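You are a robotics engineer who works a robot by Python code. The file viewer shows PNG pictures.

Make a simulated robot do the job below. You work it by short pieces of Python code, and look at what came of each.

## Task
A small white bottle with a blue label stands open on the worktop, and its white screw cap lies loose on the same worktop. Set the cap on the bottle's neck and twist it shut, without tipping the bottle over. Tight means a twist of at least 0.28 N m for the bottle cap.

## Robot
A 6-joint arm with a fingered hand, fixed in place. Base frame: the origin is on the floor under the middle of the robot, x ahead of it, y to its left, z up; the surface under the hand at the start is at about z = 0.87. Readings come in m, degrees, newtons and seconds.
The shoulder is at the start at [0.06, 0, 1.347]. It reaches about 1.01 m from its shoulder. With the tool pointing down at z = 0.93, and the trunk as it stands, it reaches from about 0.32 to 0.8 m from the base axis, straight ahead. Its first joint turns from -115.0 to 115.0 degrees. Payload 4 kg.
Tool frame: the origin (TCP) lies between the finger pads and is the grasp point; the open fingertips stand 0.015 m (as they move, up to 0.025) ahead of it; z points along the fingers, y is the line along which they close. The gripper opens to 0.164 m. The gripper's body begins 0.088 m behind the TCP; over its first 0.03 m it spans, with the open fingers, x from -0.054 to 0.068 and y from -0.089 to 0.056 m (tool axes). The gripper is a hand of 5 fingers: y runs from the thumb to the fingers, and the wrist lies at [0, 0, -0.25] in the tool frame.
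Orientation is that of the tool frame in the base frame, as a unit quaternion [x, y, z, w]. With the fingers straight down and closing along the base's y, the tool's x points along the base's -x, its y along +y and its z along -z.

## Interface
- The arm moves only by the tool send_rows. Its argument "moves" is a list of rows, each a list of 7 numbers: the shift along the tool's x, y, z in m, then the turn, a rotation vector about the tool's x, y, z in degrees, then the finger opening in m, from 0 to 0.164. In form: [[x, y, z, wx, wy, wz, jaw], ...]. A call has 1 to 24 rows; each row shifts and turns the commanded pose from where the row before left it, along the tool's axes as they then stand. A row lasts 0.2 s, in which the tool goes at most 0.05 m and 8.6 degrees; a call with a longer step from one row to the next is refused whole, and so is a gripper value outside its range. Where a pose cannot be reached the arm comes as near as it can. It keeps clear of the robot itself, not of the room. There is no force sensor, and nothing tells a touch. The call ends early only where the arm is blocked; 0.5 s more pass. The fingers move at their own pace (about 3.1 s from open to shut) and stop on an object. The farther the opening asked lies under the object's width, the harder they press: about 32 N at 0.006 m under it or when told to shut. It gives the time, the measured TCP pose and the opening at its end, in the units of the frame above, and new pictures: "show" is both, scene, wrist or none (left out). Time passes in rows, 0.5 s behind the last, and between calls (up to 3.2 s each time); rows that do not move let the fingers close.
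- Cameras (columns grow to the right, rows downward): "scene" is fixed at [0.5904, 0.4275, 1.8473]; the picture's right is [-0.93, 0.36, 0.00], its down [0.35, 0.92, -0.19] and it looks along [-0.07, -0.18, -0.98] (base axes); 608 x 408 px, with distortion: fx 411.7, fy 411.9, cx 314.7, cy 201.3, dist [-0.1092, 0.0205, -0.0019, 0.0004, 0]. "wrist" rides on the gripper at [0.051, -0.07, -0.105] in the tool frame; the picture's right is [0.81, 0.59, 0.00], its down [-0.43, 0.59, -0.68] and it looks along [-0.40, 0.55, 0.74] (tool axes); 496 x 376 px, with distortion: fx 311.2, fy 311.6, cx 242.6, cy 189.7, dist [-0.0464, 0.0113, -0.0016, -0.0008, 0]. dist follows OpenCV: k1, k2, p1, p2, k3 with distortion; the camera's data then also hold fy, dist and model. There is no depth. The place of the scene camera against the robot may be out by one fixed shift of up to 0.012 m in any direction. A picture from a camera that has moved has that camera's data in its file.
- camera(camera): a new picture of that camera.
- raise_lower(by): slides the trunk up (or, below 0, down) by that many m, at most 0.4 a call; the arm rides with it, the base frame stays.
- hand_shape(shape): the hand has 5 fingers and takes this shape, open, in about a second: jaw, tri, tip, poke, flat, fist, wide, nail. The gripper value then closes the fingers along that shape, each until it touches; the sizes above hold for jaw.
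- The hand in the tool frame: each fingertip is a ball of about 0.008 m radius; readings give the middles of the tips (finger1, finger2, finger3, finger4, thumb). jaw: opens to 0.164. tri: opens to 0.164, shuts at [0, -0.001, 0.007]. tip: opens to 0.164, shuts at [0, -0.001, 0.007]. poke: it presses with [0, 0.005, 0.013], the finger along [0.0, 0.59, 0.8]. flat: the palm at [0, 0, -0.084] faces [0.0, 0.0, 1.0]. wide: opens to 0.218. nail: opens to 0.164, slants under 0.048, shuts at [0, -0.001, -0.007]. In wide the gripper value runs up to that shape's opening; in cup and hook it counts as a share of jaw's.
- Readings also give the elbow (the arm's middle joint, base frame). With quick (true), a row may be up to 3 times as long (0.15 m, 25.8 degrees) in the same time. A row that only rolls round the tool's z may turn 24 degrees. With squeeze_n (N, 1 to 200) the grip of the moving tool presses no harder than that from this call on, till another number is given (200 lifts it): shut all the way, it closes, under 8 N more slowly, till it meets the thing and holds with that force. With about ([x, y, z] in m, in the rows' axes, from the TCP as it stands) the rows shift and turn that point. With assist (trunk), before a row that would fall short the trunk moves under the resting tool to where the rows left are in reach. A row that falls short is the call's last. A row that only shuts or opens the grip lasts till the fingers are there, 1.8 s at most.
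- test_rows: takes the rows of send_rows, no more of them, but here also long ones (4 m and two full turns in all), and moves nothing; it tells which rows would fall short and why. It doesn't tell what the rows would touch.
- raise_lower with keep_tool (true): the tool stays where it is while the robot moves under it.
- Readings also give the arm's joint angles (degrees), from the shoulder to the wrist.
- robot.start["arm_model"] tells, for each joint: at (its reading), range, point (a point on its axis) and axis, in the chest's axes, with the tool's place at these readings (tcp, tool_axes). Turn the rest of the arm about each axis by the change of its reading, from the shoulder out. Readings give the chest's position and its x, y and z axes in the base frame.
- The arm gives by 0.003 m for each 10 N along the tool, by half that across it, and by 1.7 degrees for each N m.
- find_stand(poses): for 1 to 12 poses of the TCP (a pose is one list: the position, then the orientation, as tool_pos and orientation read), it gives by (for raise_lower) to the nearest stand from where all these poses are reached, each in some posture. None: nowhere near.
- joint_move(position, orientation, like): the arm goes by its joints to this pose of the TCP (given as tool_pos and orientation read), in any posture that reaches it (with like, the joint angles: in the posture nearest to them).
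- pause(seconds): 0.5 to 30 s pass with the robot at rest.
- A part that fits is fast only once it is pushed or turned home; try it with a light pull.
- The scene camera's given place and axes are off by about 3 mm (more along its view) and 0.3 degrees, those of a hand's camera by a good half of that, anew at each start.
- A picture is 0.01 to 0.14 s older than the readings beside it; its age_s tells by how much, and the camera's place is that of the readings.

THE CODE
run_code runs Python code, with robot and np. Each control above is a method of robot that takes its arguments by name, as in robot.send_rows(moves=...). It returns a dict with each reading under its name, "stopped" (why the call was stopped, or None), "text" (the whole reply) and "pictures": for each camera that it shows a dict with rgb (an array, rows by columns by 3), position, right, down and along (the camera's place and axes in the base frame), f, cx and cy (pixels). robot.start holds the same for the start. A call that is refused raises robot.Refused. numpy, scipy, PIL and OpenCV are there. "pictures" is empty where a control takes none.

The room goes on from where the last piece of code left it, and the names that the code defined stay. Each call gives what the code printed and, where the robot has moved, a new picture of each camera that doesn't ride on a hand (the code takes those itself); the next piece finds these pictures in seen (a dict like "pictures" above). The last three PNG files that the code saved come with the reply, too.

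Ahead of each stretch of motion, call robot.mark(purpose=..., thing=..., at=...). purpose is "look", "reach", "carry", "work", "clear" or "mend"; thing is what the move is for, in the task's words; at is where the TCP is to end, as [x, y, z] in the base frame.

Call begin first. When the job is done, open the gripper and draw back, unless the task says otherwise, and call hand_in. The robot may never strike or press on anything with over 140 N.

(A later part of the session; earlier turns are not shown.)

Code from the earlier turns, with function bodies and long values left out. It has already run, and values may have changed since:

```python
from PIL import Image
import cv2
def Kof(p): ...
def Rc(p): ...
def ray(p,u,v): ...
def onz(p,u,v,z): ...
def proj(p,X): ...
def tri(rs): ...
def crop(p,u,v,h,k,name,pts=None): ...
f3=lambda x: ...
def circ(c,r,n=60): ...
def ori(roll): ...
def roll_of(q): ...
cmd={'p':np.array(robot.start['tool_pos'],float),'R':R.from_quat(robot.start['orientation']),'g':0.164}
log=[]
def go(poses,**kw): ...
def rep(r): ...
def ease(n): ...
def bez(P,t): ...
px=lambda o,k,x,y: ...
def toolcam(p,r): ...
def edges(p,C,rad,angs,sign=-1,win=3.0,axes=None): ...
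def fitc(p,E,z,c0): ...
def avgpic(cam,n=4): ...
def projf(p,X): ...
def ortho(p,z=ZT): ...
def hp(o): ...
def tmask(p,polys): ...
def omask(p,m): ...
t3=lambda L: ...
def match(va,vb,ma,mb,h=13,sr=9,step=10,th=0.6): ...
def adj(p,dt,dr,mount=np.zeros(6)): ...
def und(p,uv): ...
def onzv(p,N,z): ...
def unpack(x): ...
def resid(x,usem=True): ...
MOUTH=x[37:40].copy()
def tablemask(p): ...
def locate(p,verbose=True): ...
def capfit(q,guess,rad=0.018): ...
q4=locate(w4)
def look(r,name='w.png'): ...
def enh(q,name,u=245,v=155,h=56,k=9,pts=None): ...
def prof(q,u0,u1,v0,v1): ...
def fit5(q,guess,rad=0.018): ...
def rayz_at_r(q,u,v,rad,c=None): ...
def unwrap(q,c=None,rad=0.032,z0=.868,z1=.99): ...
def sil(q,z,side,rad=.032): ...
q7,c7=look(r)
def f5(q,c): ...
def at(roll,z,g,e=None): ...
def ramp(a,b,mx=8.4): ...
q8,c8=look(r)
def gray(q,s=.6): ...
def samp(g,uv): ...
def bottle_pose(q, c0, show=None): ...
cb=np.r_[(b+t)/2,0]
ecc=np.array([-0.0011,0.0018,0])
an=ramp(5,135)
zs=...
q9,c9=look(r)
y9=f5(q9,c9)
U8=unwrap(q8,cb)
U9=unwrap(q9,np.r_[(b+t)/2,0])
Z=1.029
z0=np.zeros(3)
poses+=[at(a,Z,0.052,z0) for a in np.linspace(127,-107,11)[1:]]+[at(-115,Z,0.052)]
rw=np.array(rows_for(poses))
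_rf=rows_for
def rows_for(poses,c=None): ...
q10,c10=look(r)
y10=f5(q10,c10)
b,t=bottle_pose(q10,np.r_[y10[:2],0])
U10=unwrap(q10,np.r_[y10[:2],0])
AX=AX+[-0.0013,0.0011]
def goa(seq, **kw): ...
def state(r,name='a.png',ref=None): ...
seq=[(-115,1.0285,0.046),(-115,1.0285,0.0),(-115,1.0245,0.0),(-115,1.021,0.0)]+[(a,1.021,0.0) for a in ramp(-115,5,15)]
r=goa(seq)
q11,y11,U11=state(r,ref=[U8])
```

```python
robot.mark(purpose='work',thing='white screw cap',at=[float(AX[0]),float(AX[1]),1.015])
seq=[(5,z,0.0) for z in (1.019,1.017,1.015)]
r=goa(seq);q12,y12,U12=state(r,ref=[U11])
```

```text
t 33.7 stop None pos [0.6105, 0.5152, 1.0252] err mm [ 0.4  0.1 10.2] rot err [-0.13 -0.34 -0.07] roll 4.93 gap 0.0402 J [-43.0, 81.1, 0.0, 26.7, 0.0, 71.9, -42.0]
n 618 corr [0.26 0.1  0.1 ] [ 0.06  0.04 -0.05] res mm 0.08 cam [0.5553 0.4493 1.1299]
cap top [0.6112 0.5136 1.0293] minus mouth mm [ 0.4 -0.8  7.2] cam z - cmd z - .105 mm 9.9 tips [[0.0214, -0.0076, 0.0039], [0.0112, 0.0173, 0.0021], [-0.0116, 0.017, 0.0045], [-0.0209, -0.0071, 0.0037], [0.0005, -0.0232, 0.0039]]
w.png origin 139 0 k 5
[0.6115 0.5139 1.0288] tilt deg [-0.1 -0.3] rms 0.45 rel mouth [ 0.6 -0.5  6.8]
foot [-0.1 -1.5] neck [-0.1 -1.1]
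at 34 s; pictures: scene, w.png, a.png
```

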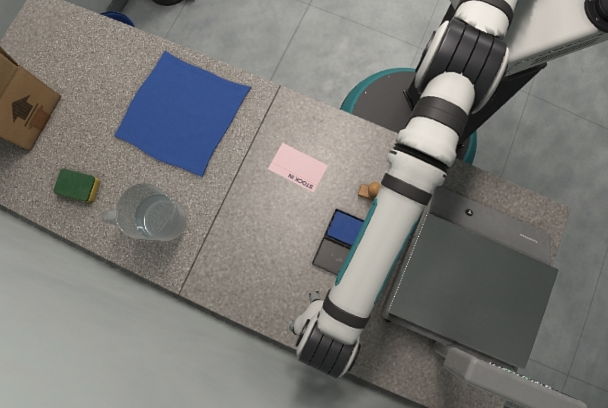

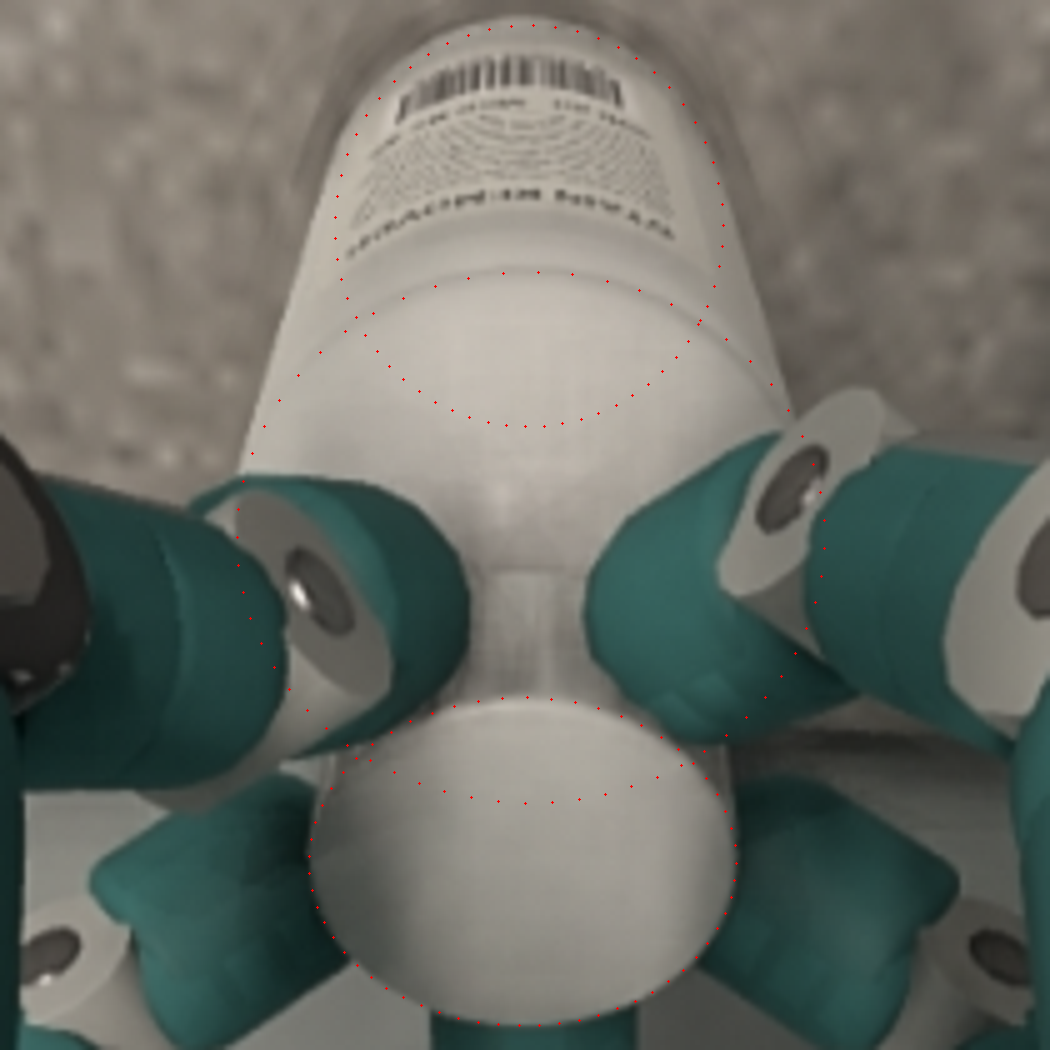

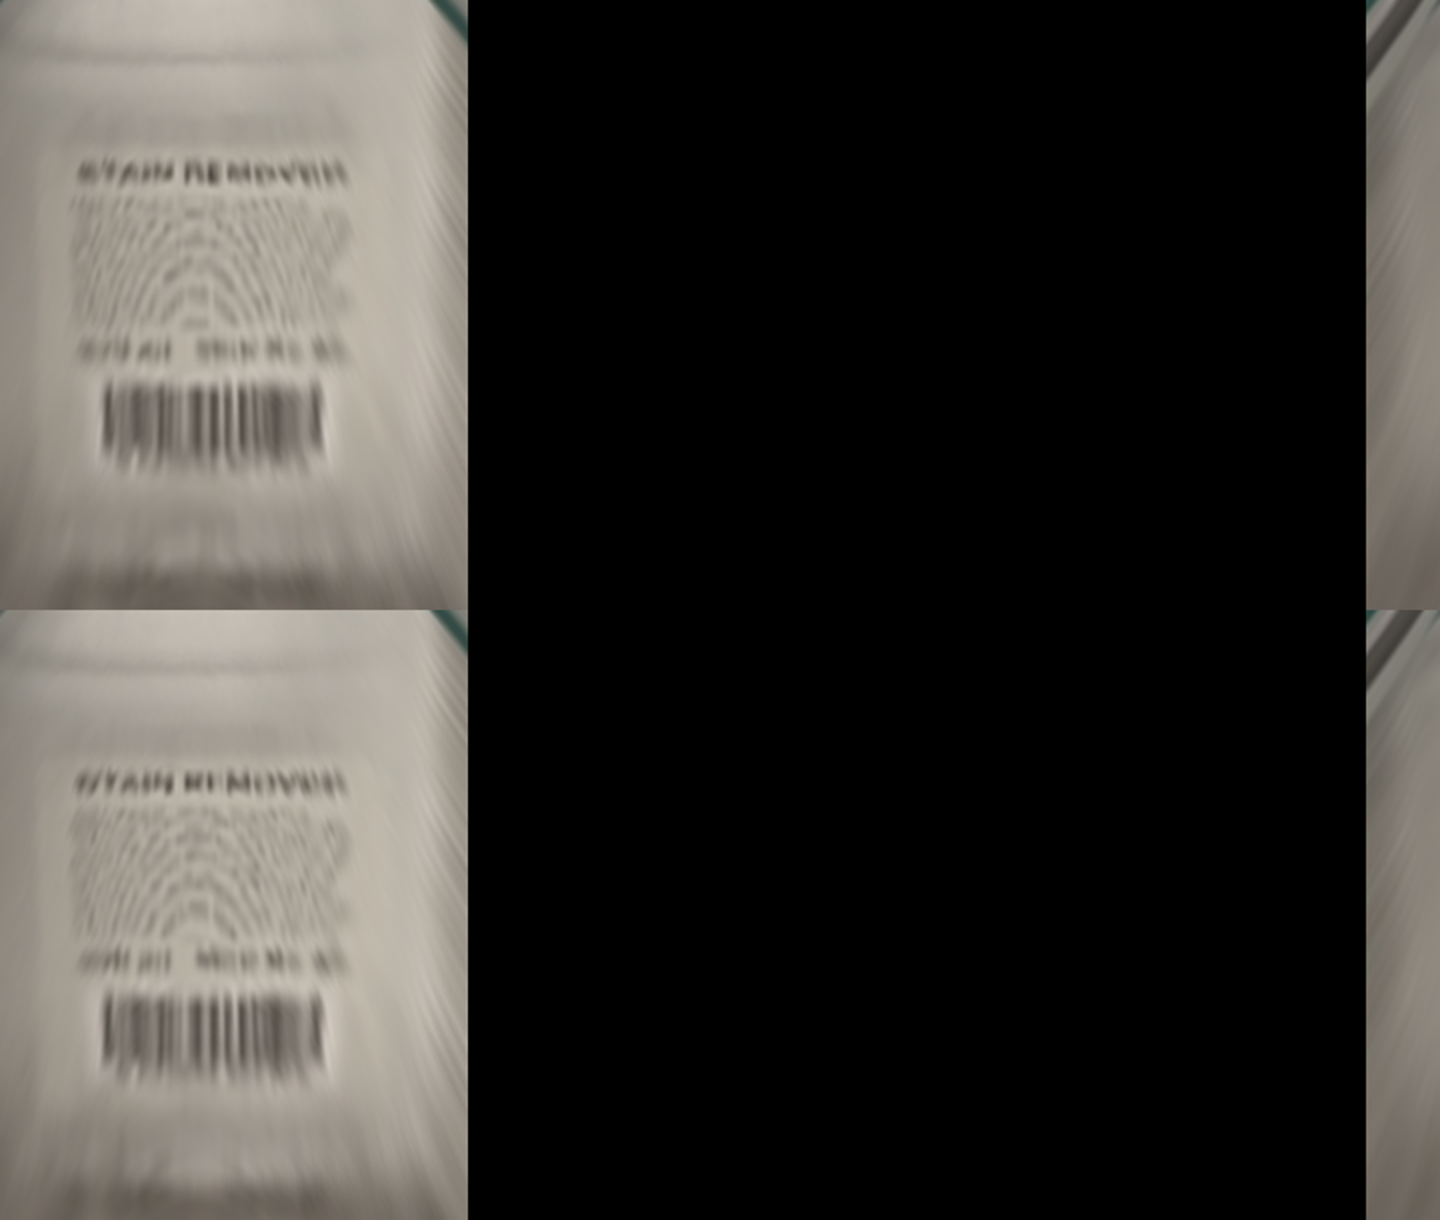

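```python
ecc=np.array([-0.0006,-0.0002,0]);AX=(cmd['p']+cmd['R'].apply(ecc))[:2].copy();print(AX)
def yaw_between(Ua,Ub,a0,a1):
    # how far the bottle's print moved (degrees, + = clockwise); template columns a0..a1 of Ua
    A_=hp(np.hstack([Ua]*3));B_=hp(np.hstack([Ub]*3)); t=A_[70:250,720+a0:720+a1]
    c=cv2.matchTemplate(B_[60:260,720+a0-300:720+a1+60],t,cv2.TM_CCOEFF_NORMED);y,x=np.unravel_index(c.argmax(),c.shape)
    return (300-x)/2,round(float(c.max()),2)
r=goa([(a,1.015,0.0) for a in ramp(5,55,8.4)]);q13,y13,U13=state(r,ref=[U12]);print(yaw_between(U12,U13,30,110))
```

```text
[0.61068617 0.51487154]
t 35.7 stop None pos [0.6105, 0.5151, 1.0233] err mm [-0.  -0.4  8.3] rot err [-0.1   0.31  0.03] roll 55.03 gap 0.0401 J [-42.9, 81.1, 0.0, 26.7, 0.3, 71.8, 7.9]
n 370 corr [-0.13  0.42  0.82] [ 0.04 -0.02  0.05] res mm 0.08 cam [0.5262 0.5146 1.1296]
cap top [0.6121 0.5141 1.0271] minus mouth mm [ 1.3 -0.3  5.1] cam z - cmd z - .105 mm 9.6 tips [[0.0214, -0.0076, 0.0039], [0.0112, 0.0173, 0.0021], [-0.0126, 0.0175, 0.0034], [-0.0209, -0.0071, 0.0037], [0.0005, -0.0232, 0.0039]]
w.png origin 139 0 k 5
[0.6117 0.514  1.028 ] tilt deg [0.1 0.7] rms 0.17 rel mouth [ 0.9 -0.4  5.9]
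foot [-0.5 -0.7] neck [-0.7 -0. ]
(np.float64(-0.5), 0.59)
at 36 s; pictures: scene, w.png, a.png
```

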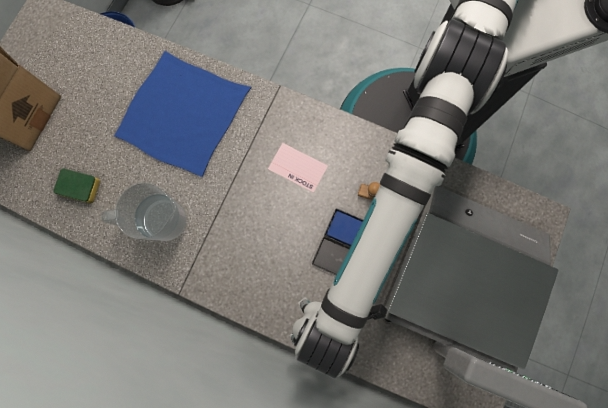

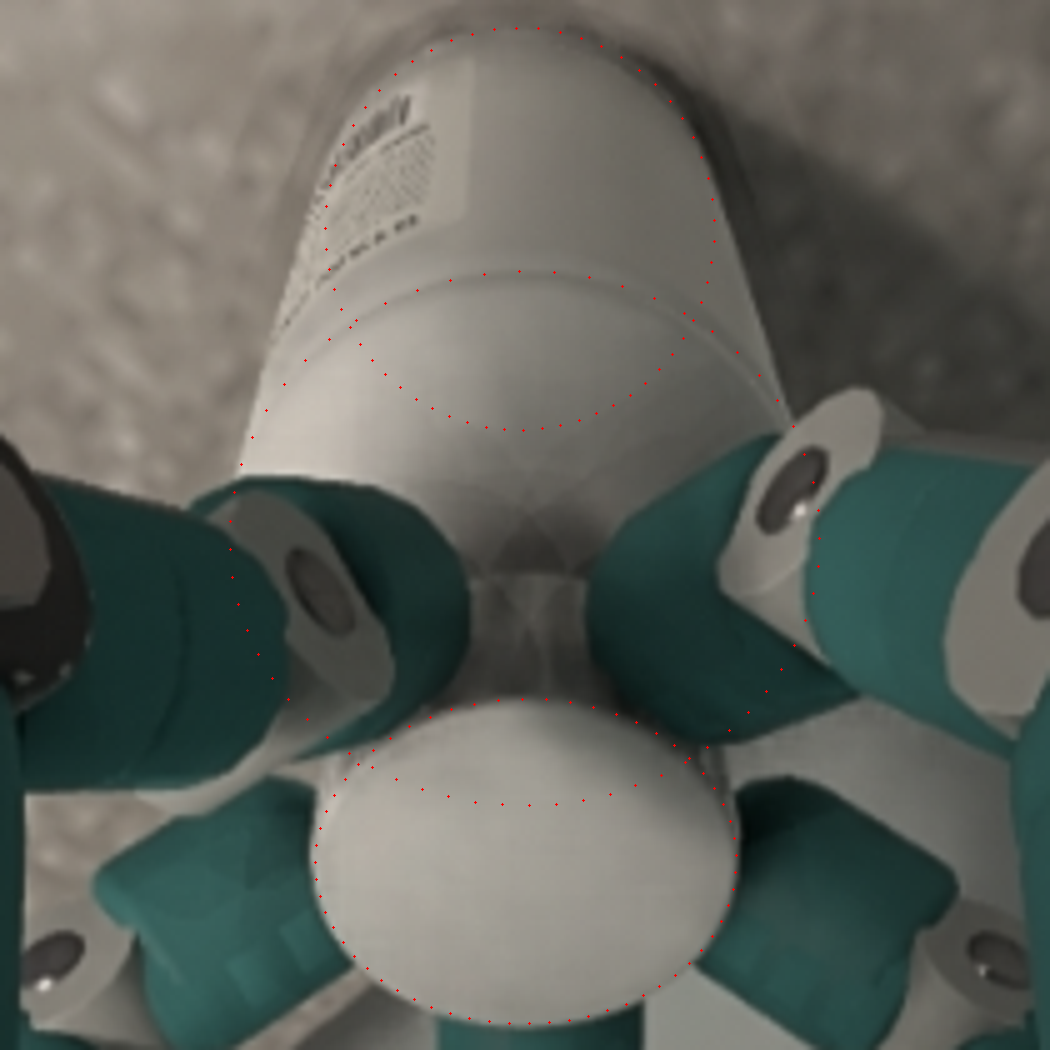

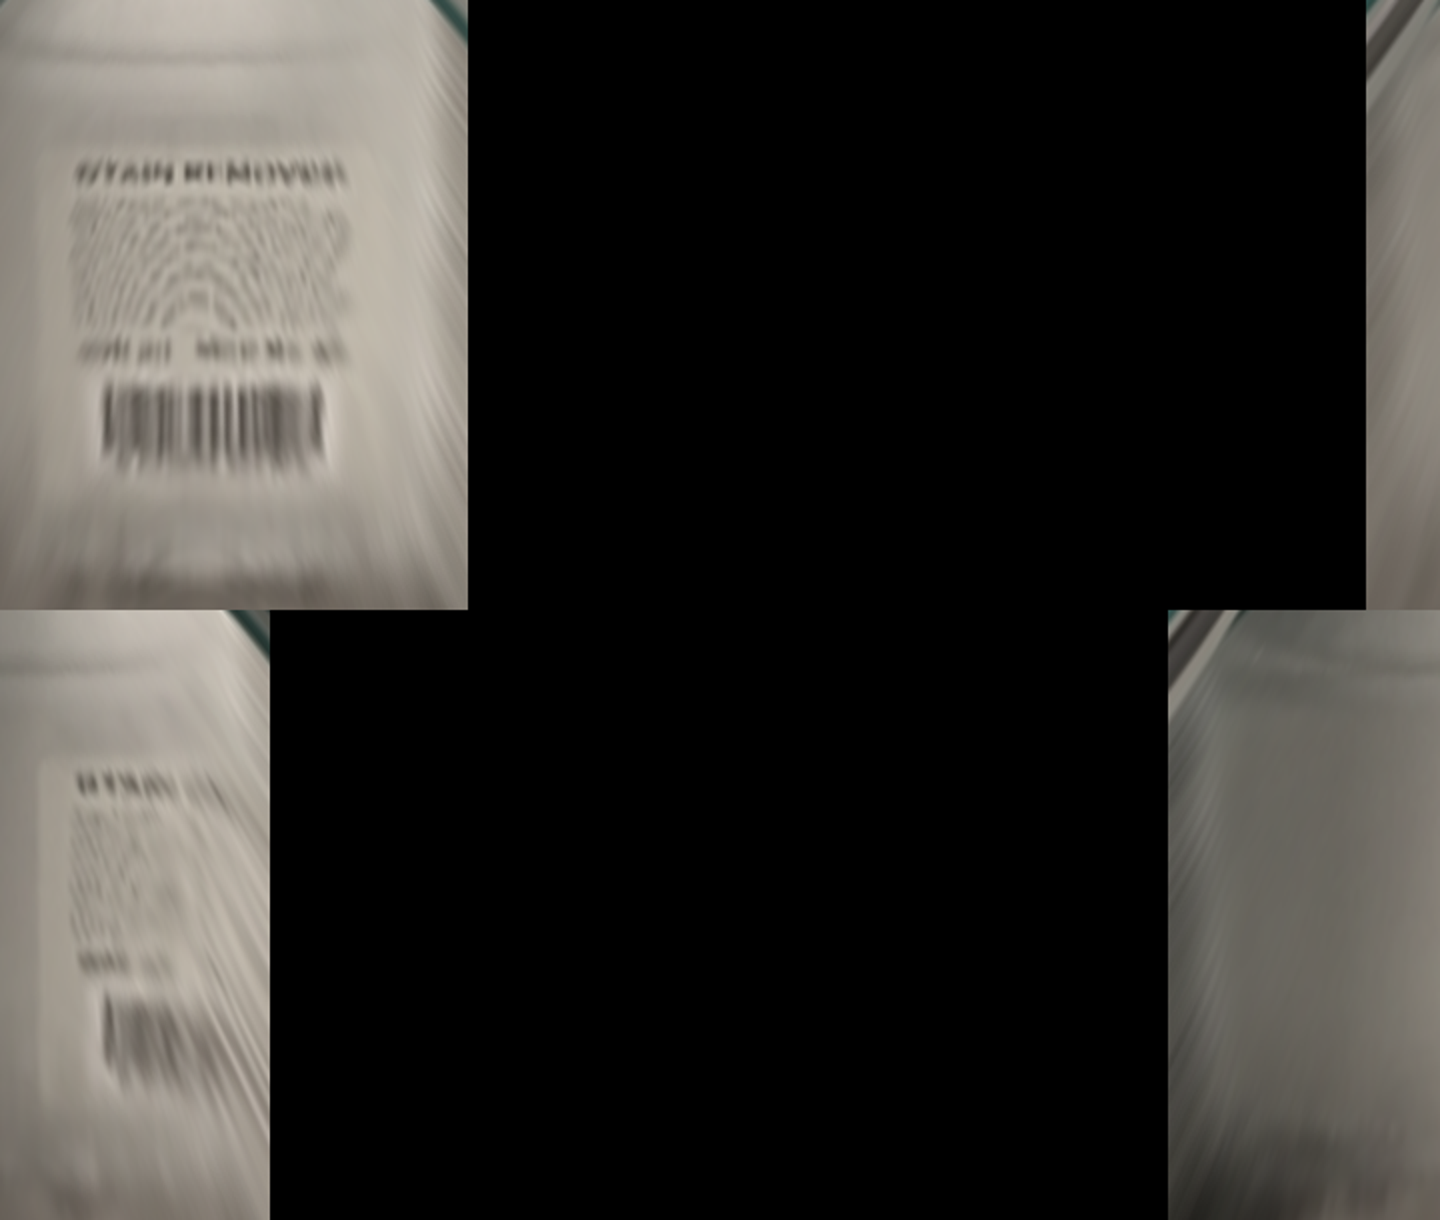

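```python
an=ramp(55,135,8.4)
r=goa([(a,z,0.0) for a,z in zip(an,np.linspace(1.0148,1.0135,len(an)))]);q14,y14,U14=state(r,ref=[U9]);print(yaw_between(U9,U14,540,660))
```

```text
t 38.3 stop None pos [0.6121, 0.516, 1.0235] err mm [ 0.8  0.8 10. ] rot err [-0.01  0.62 -0.43] roll 134.57 gap 0.0401 J [-43.0, 81.1, 0.0, 26.9, 0.1, 71.3, 87.6]
n 260 corr [-0.49  0.05  0.3 ] [-0.05 -0.04 -0.1 ] res mm 0.12 cam [0.5965 0.5993 1.1291]
cap top [0.6115 0.5152 1.0267] minus mouth mm [0.7 0.9 4.7] cam z - cmd z - .105 mm 10.6 tips [[0.0214, -0.0076, 0.0039], [0.0112, 0.0173, 0.0021], [-0.0113, 0.018, 0.0033], [-0.0215, -0.0057, 0.0045], [0.0005, -0.0232, 0.0039]]
w.png origin 139 0 k 5
[0.6115 0.5154 1.0269] tilt deg [ 0.  -0.3] rms 0.11 rel mouth [0.7 1.  4.9]
foot [-0.3 -0.6] neck [0.8 2.7]
(np.float64(29.0), 0.62)
at 38 s; pictures: scene, w.png, a.png
```

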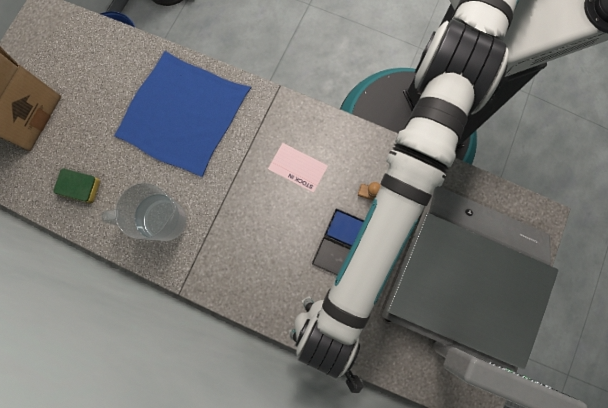

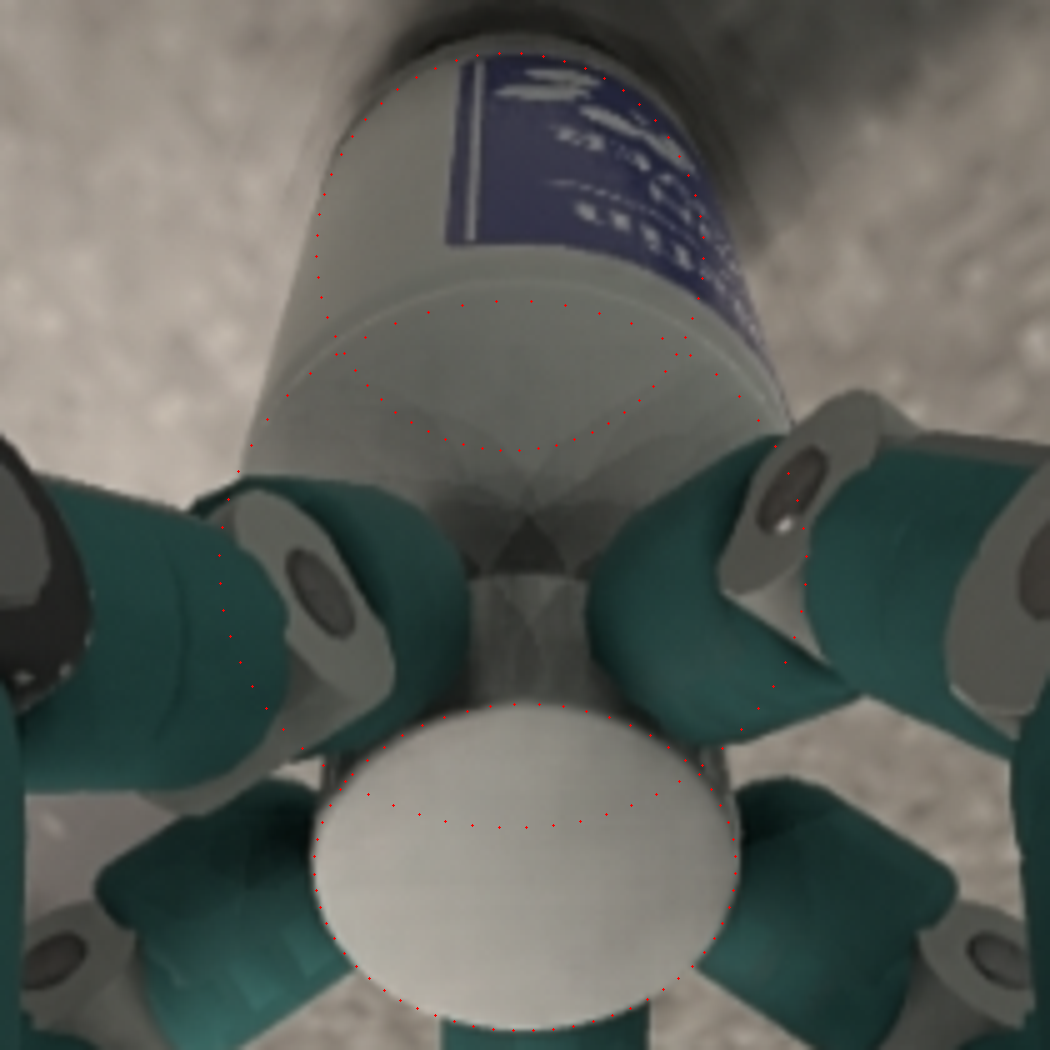

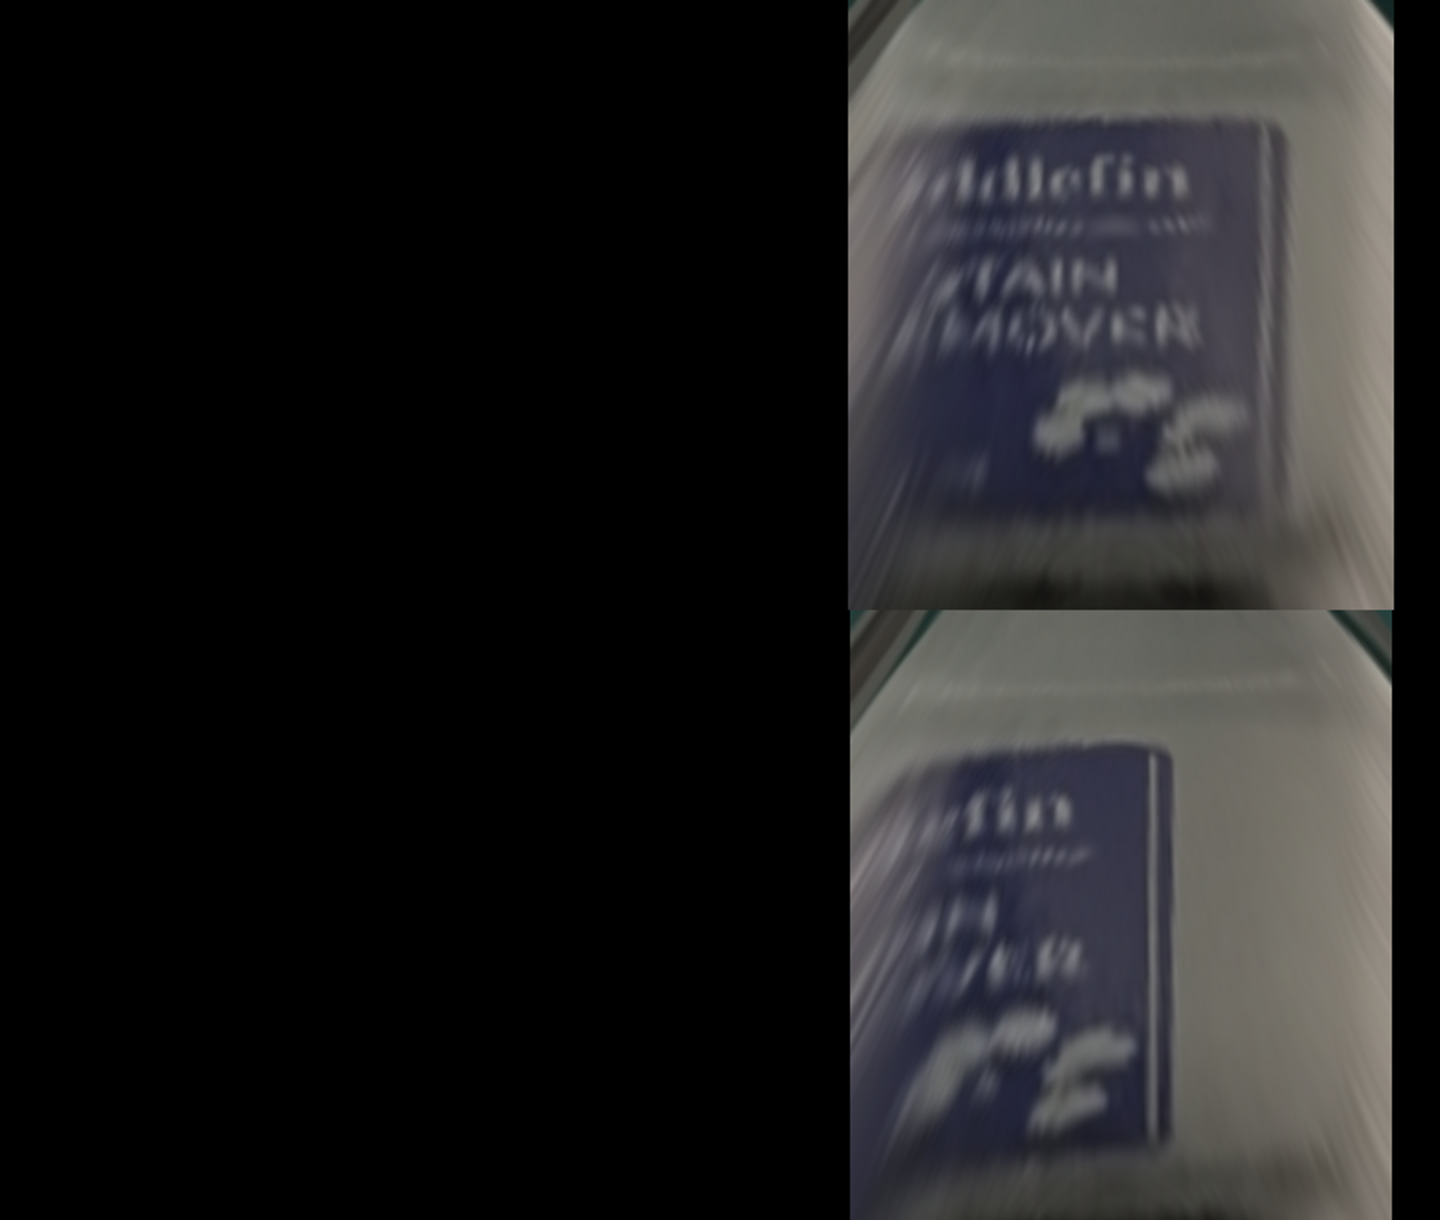

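```python
robot.mark(purpose='reach',thing='white screw cap',at=[float(AX[0]),float(AX[1]),1.0265])
seq=[(135,1.018,0.0),(135,1.0235,0.0),(135,1.0235,0.052)]
poses=[at(*s_) for s_ in seq]
AX=np.array([0.6103,0.5152]);ecc=np.array([-0.001,0.001,0]);Z=1.0265
poses+=[at(127,Z,0.052,z0)]+[at(a,Z,0.052,z0) for a in np.linspace(127,-12,7)[1:]]+[at(-20,Z,0.046),at(-20,Z,0.046),at(-20,Z,0.0)]+[at(-20,Z,0.0)]*3
r=go(poses);q15,y15,U15=state(r,ref=[U12]);print(yaw_between(U12,U15,100,170))
```

```text
t 43.6 stop None pos [0.6087, 0.5131, 1.0263] err mm [-1.  -0.8 -0.2] rot err [-0.15  0.21 -0.04] roll -20.04 gap 0.0359 J [-42.9, 78.7, 0.0, 30.9, 0.3, 70.3, -67.2]
n 284 corr [-0.75 -0.46  0.08] [ 0.02 -0.01 -0.12] res mm 0.08 cam [0.5871 0.43   1.1309]
cap top [0.6103 0.5134 1.0281] minus mouth mm [-0.5 -0.9  6. ] cam z - cmd z - .105 mm -0.6 tips [[0.0208, -0.0067, 0.0032], [0.0121, 0.0186, 0.0055], [-0.013, 0.0189, 0.004], [-0.022, -0.0067, 0.0037], [-0.0009, -0.0221, 0.006]]
w.png origin 139 0 k 5
[0.6104 0.5137 1.0276] tilt deg [ 0.  -0.7] rms 0.68 rel mouth [-0.4 -0.7  5.6]
foot [-0.7 -0.9] neck [-0.7 -1.6]
(np.float64(5.0), 0.74)
at 44 s; pictures: scene, w.png, a.png
```

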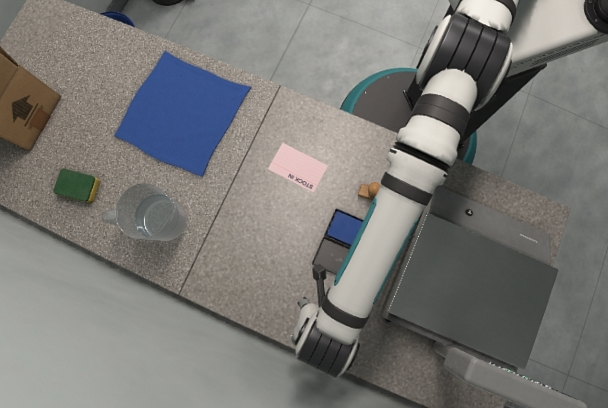

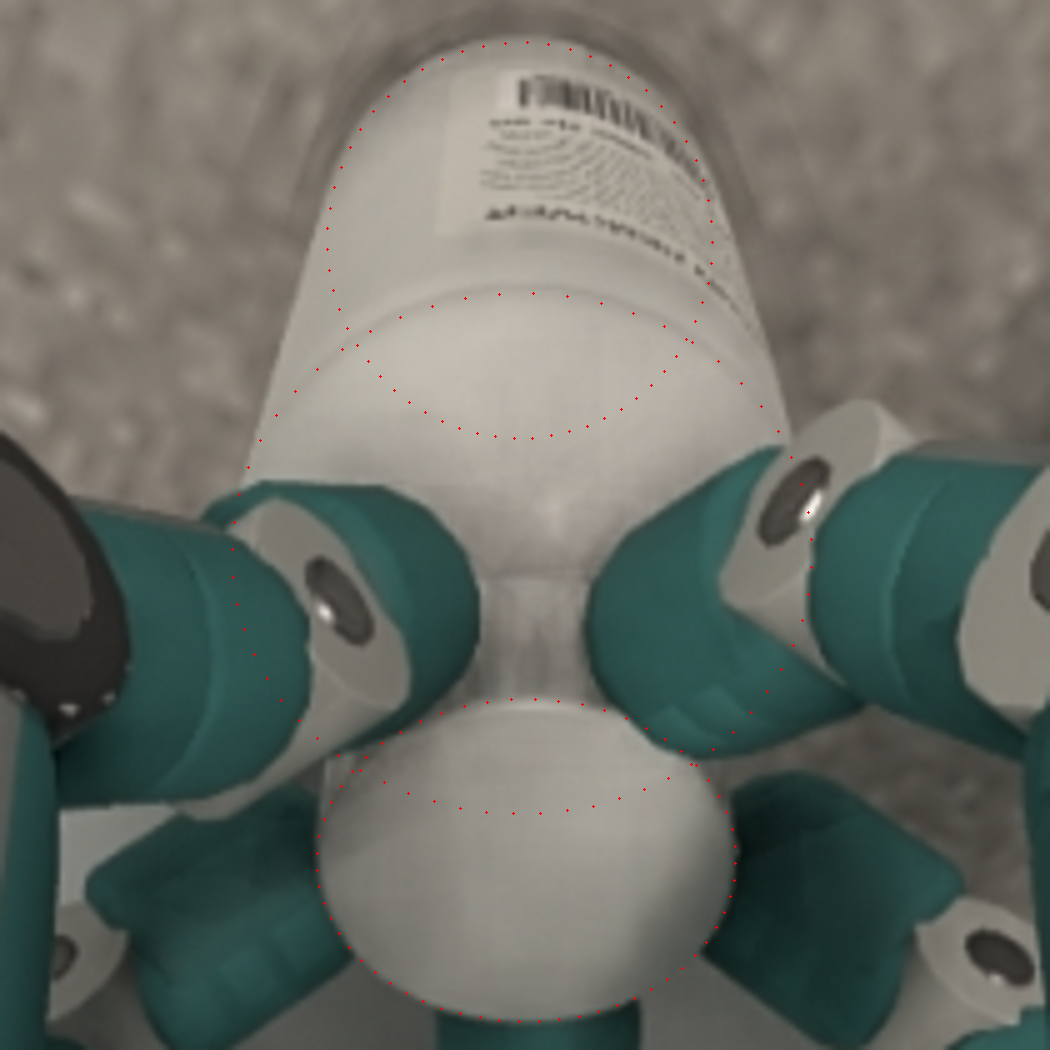

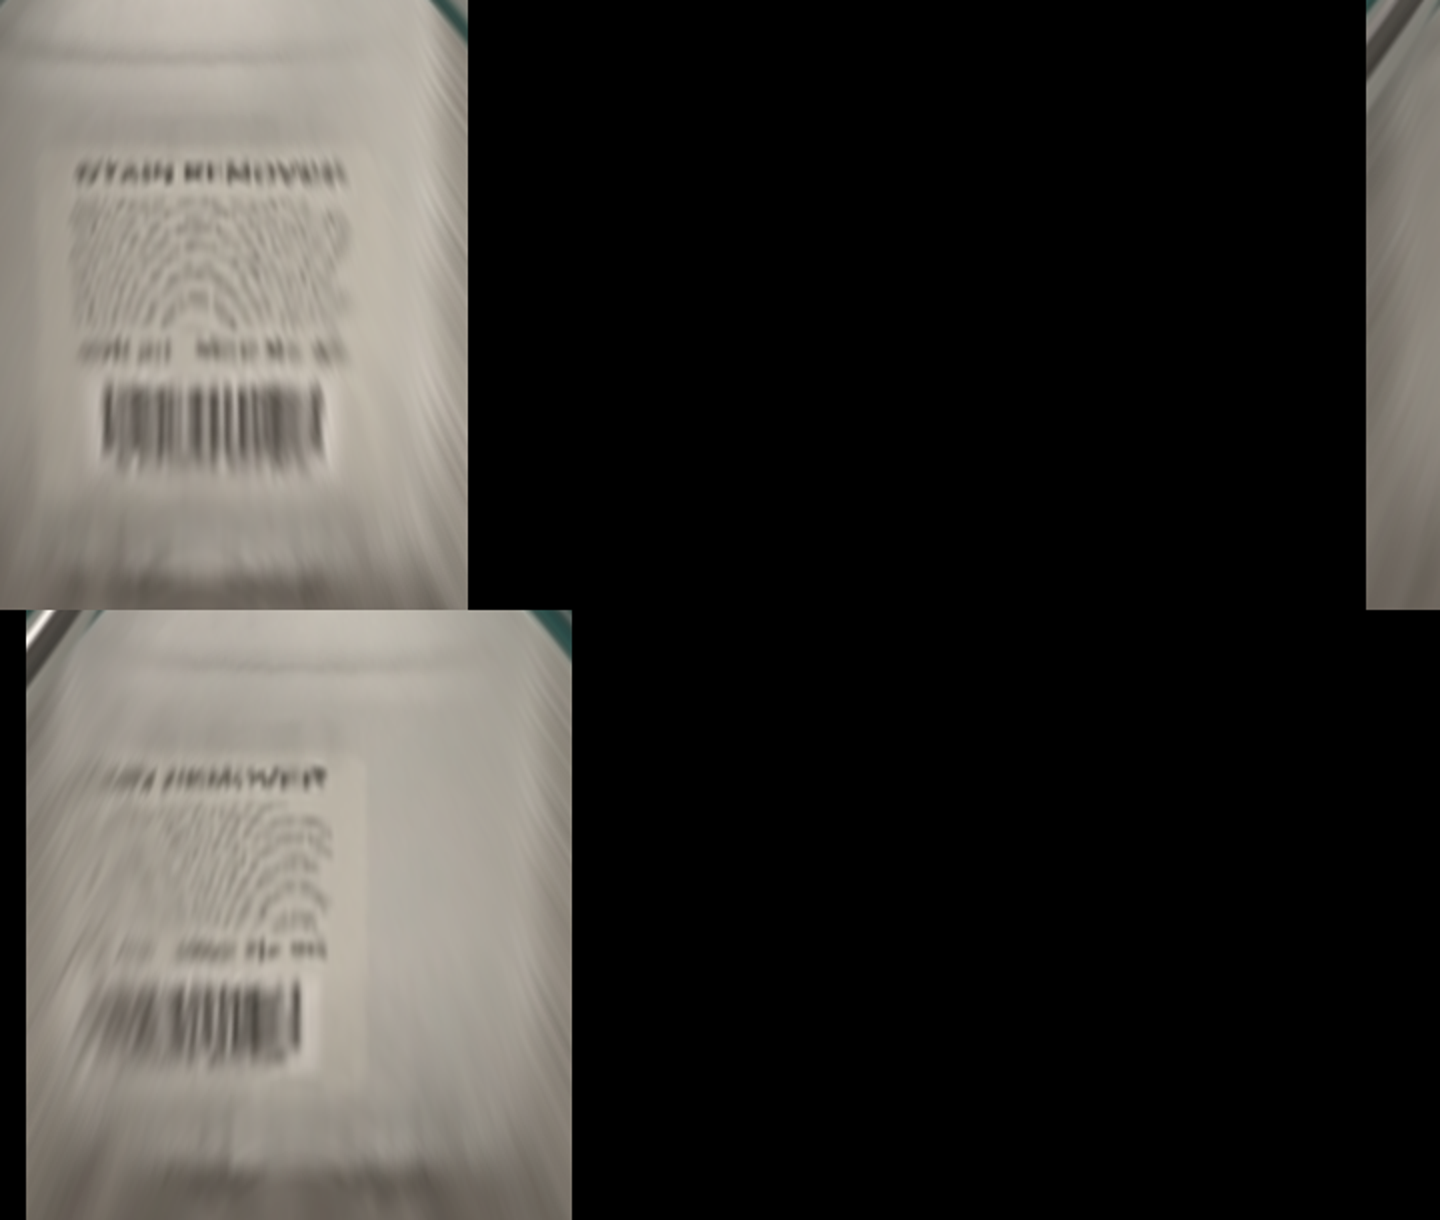

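```python
robot.mark(purpose='work',thing='white screw cap',at=[float(AX[0]),float(AX[1]),1.01])
seq=[(-20,z,0.0) for z in (1.023,1.019,1.015,1.012,1.010)]+[(a,1.010,0.0) for a in ramp(-20,10,5)]
r=goa(seq);q16,y16,U16=state(r,ref=[U15]);print(yaw_between(U15,U16,90,160))
def trueroll(q):
    d=Rc(q)[:,0]; return np.degrees(np.arctan2(d[1],d[0]))
for n,q,a in (('7',q7,-115),('8',q8,5),('9',q9,135),('10',q10,-115),('11',q11,5),('12',q12,5),('13',q13,55),('14',q14,135),('15',q15,-20),('16',q16,10)):
    print(n,a,round(((144.1-trueroll(q)-a)+180)%360-180,2))
```

```text
t 46.4 stop None pos [0.6103, 0.5156, 1.0237] err mm [ 1.2  1.2 13.7] rot err [-0.27 -0.44 -0.24] roll 9.76 gap 0.0368 J [-43.1, 80.7, 0.0, 27.8, -0.1, 71.0, -37.1]
n 717 corr [-0.01  0.99  0.45] [-0.04 -0.08  0.07] res mm 0.07 cam [0.5493 0.4542 1.1278]
cap top [0.6119 0.5153 1.0275] minus mouth mm [1.  0.9 5.4] cam z - cmd z - .105 mm 12.8 tips [[0.0201, -0.0066, 0.001], [0.0119, 0.0184, 0.0047], [-0.0122, 0.0197, 0.0028], [-0.0222, -0.0064, 0.003], [0.0, -0.0204, 0.0047]]
w.png origin 139 0 k 5
[0.612  0.5157 1.027 ] tilt deg [-1.3  0.6] rms 0.15 rel mouth [1.2 1.3 4.9]
foot [0.6 0.4] neck [0.3 0.6]
(np.float64(0.5), 0.76)
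7 -115 0.35
8 5 -0.17
9 135 -0.03
10 -115 -0.2
11 5 0.08
12 5 0.07
13 55 0.13
14 135 -0.22
15 -20 0.16
16 10 -0.09
at 46 s; pictures: scene, w.png, a.png
```

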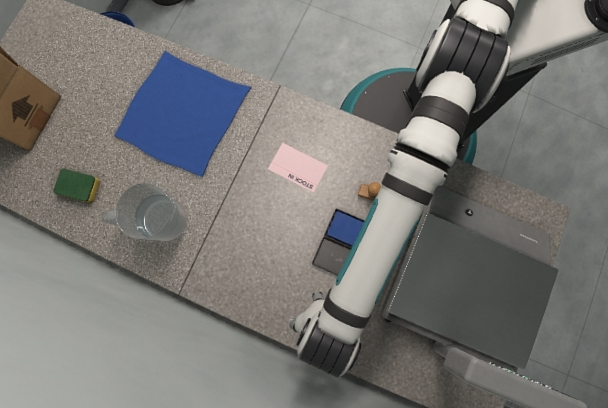

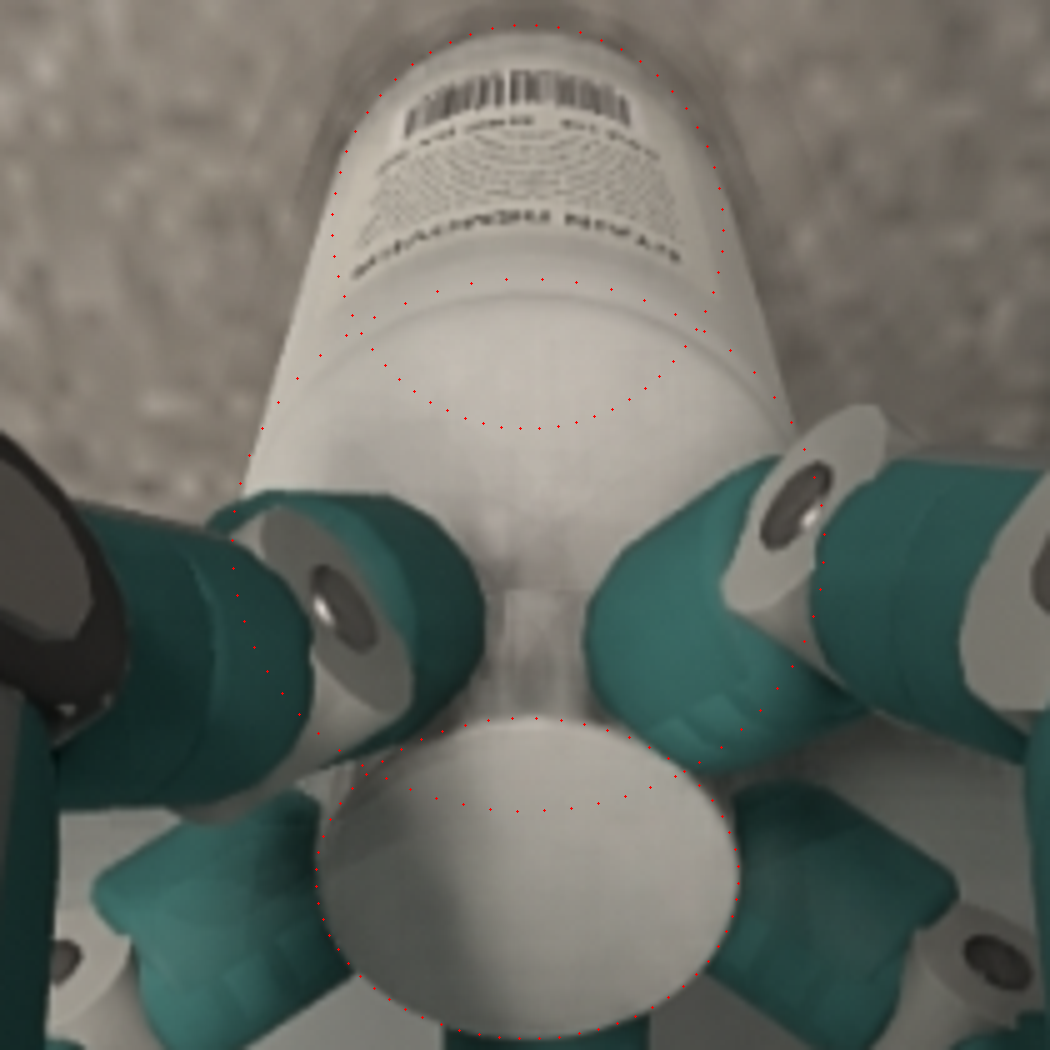

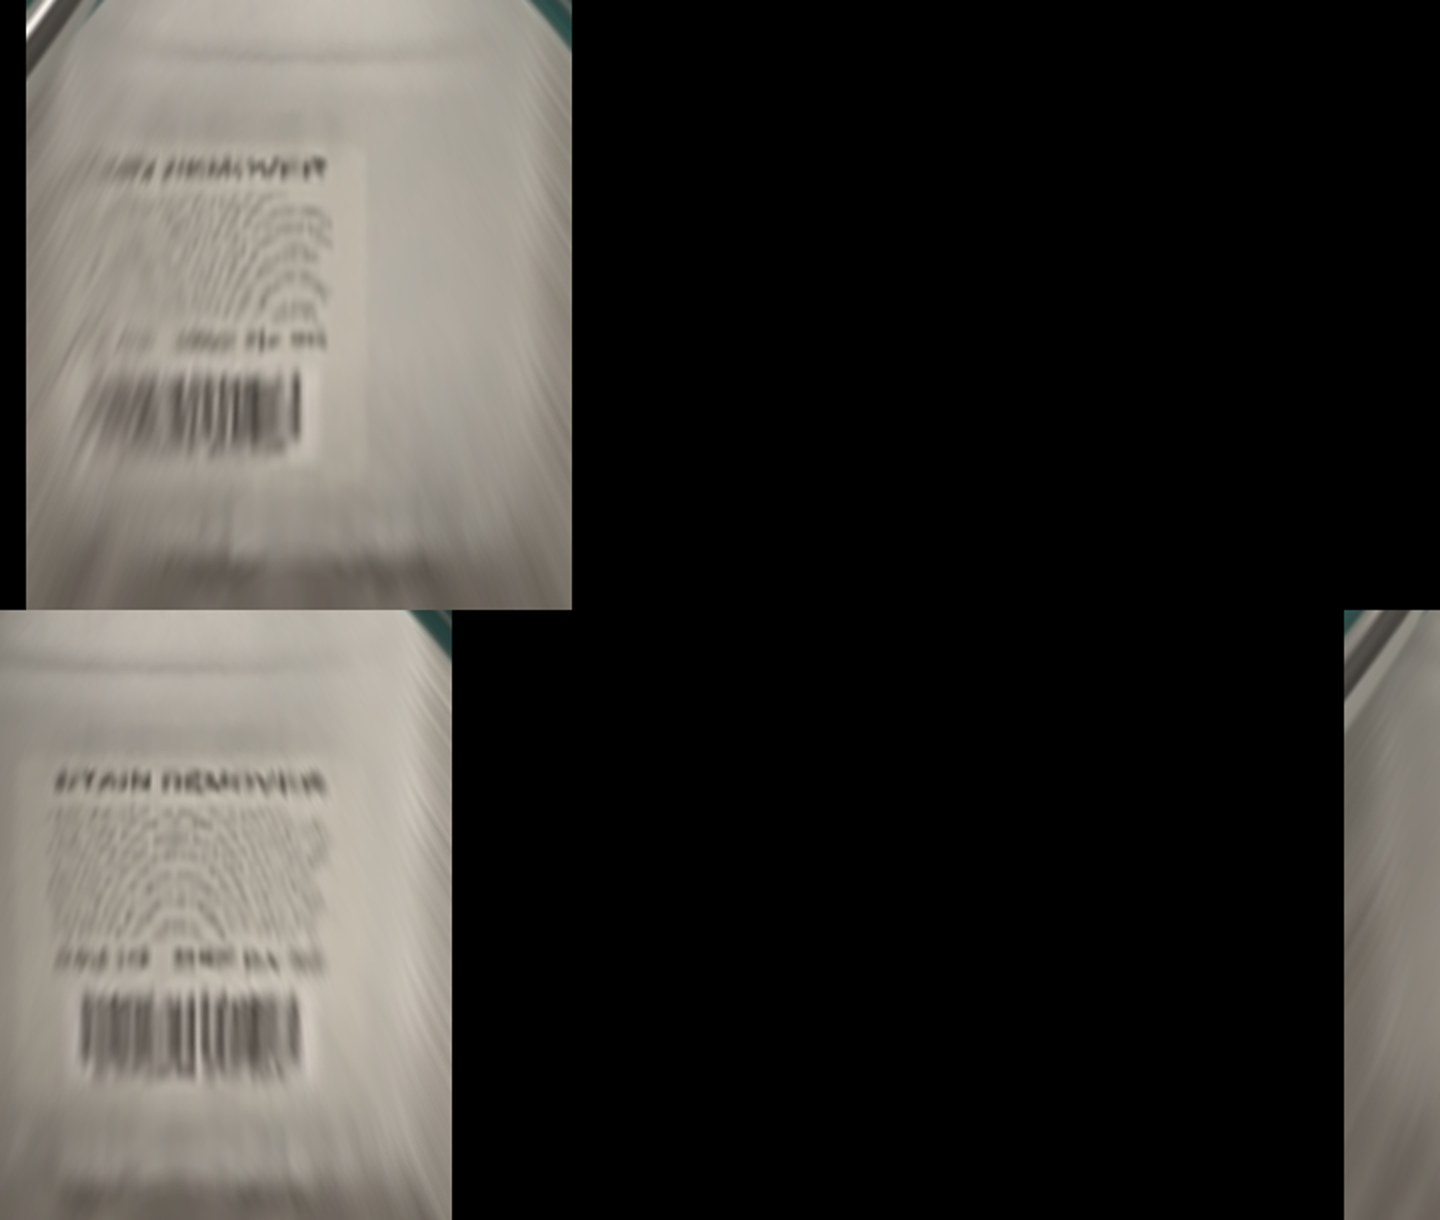

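```python
r=goa([(a,1.0095,0.0) for a in ramp(10,50,5)]);q17,y17,U17=state(r,ref=[U16]);print(yaw_between(U16,U17,20,90))
lag=lambda q,a:round(((144.1-trueroll(q)-a)+180)%360-180,2)
print('lag',lag(q17,50))
def capside(qs,name):
    ims=[]
    for q in qs:
        g=q['rgb'][105:150,222:268].astype(float); m=g[12:35,16:30].mean(); ims.append(np.array(Image.fromarray(np.clip((g/m-1)*330+128,0,255).astype(np.uint8)).resize((460,450),Image.BICUBIC)))
    Image.fromarray(np.hstack(ims)).save(name)
capside([q15,q16,q17],'b.png')
```

```text
t 48.6 stop None pos [0.6088, 0.5164, 1.0228] err mm [-0.1  1.1 13.3] rot err [-0.66 -0.07 -0.2 ] roll 49.8 gap 0.0368 J [-43.1, 80.9, 0.0, 27.5, 0.0, 71.0, 2.9]
n 529 corr [ 0.84  0.58 -0.08] [-0.03 -0.02 -0.02] res mm 0.06 cam [0.5248 0.5081 1.1271]
cap top [0.6102 0.5155 1.0271] minus mouth mm [-0.7  1.1  5.1] cam z - cmd z - .105 mm 12.6 tips [[0.0201, -0.0066, 0.001], [0.0119, 0.0184, 0.0047], [-0.0119, 0.0198, 0.003], [-0.0222, -0.0064, 0.003], [0.0, -0.0204, 0.0047]]
w.png origin 139 0 k 5
[0.6124 0.5157 1.0263] tilt deg [-0.2  1. ] rms 0.22 rel mouth [1.6 1.3 4.3]
foot [0.2 0.7] neck [0.1 1.4]
(np.float64(0.5), 0.8)
lag -0.08
at 49 s; pictures: scene, w.png, a.png, b.png
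```

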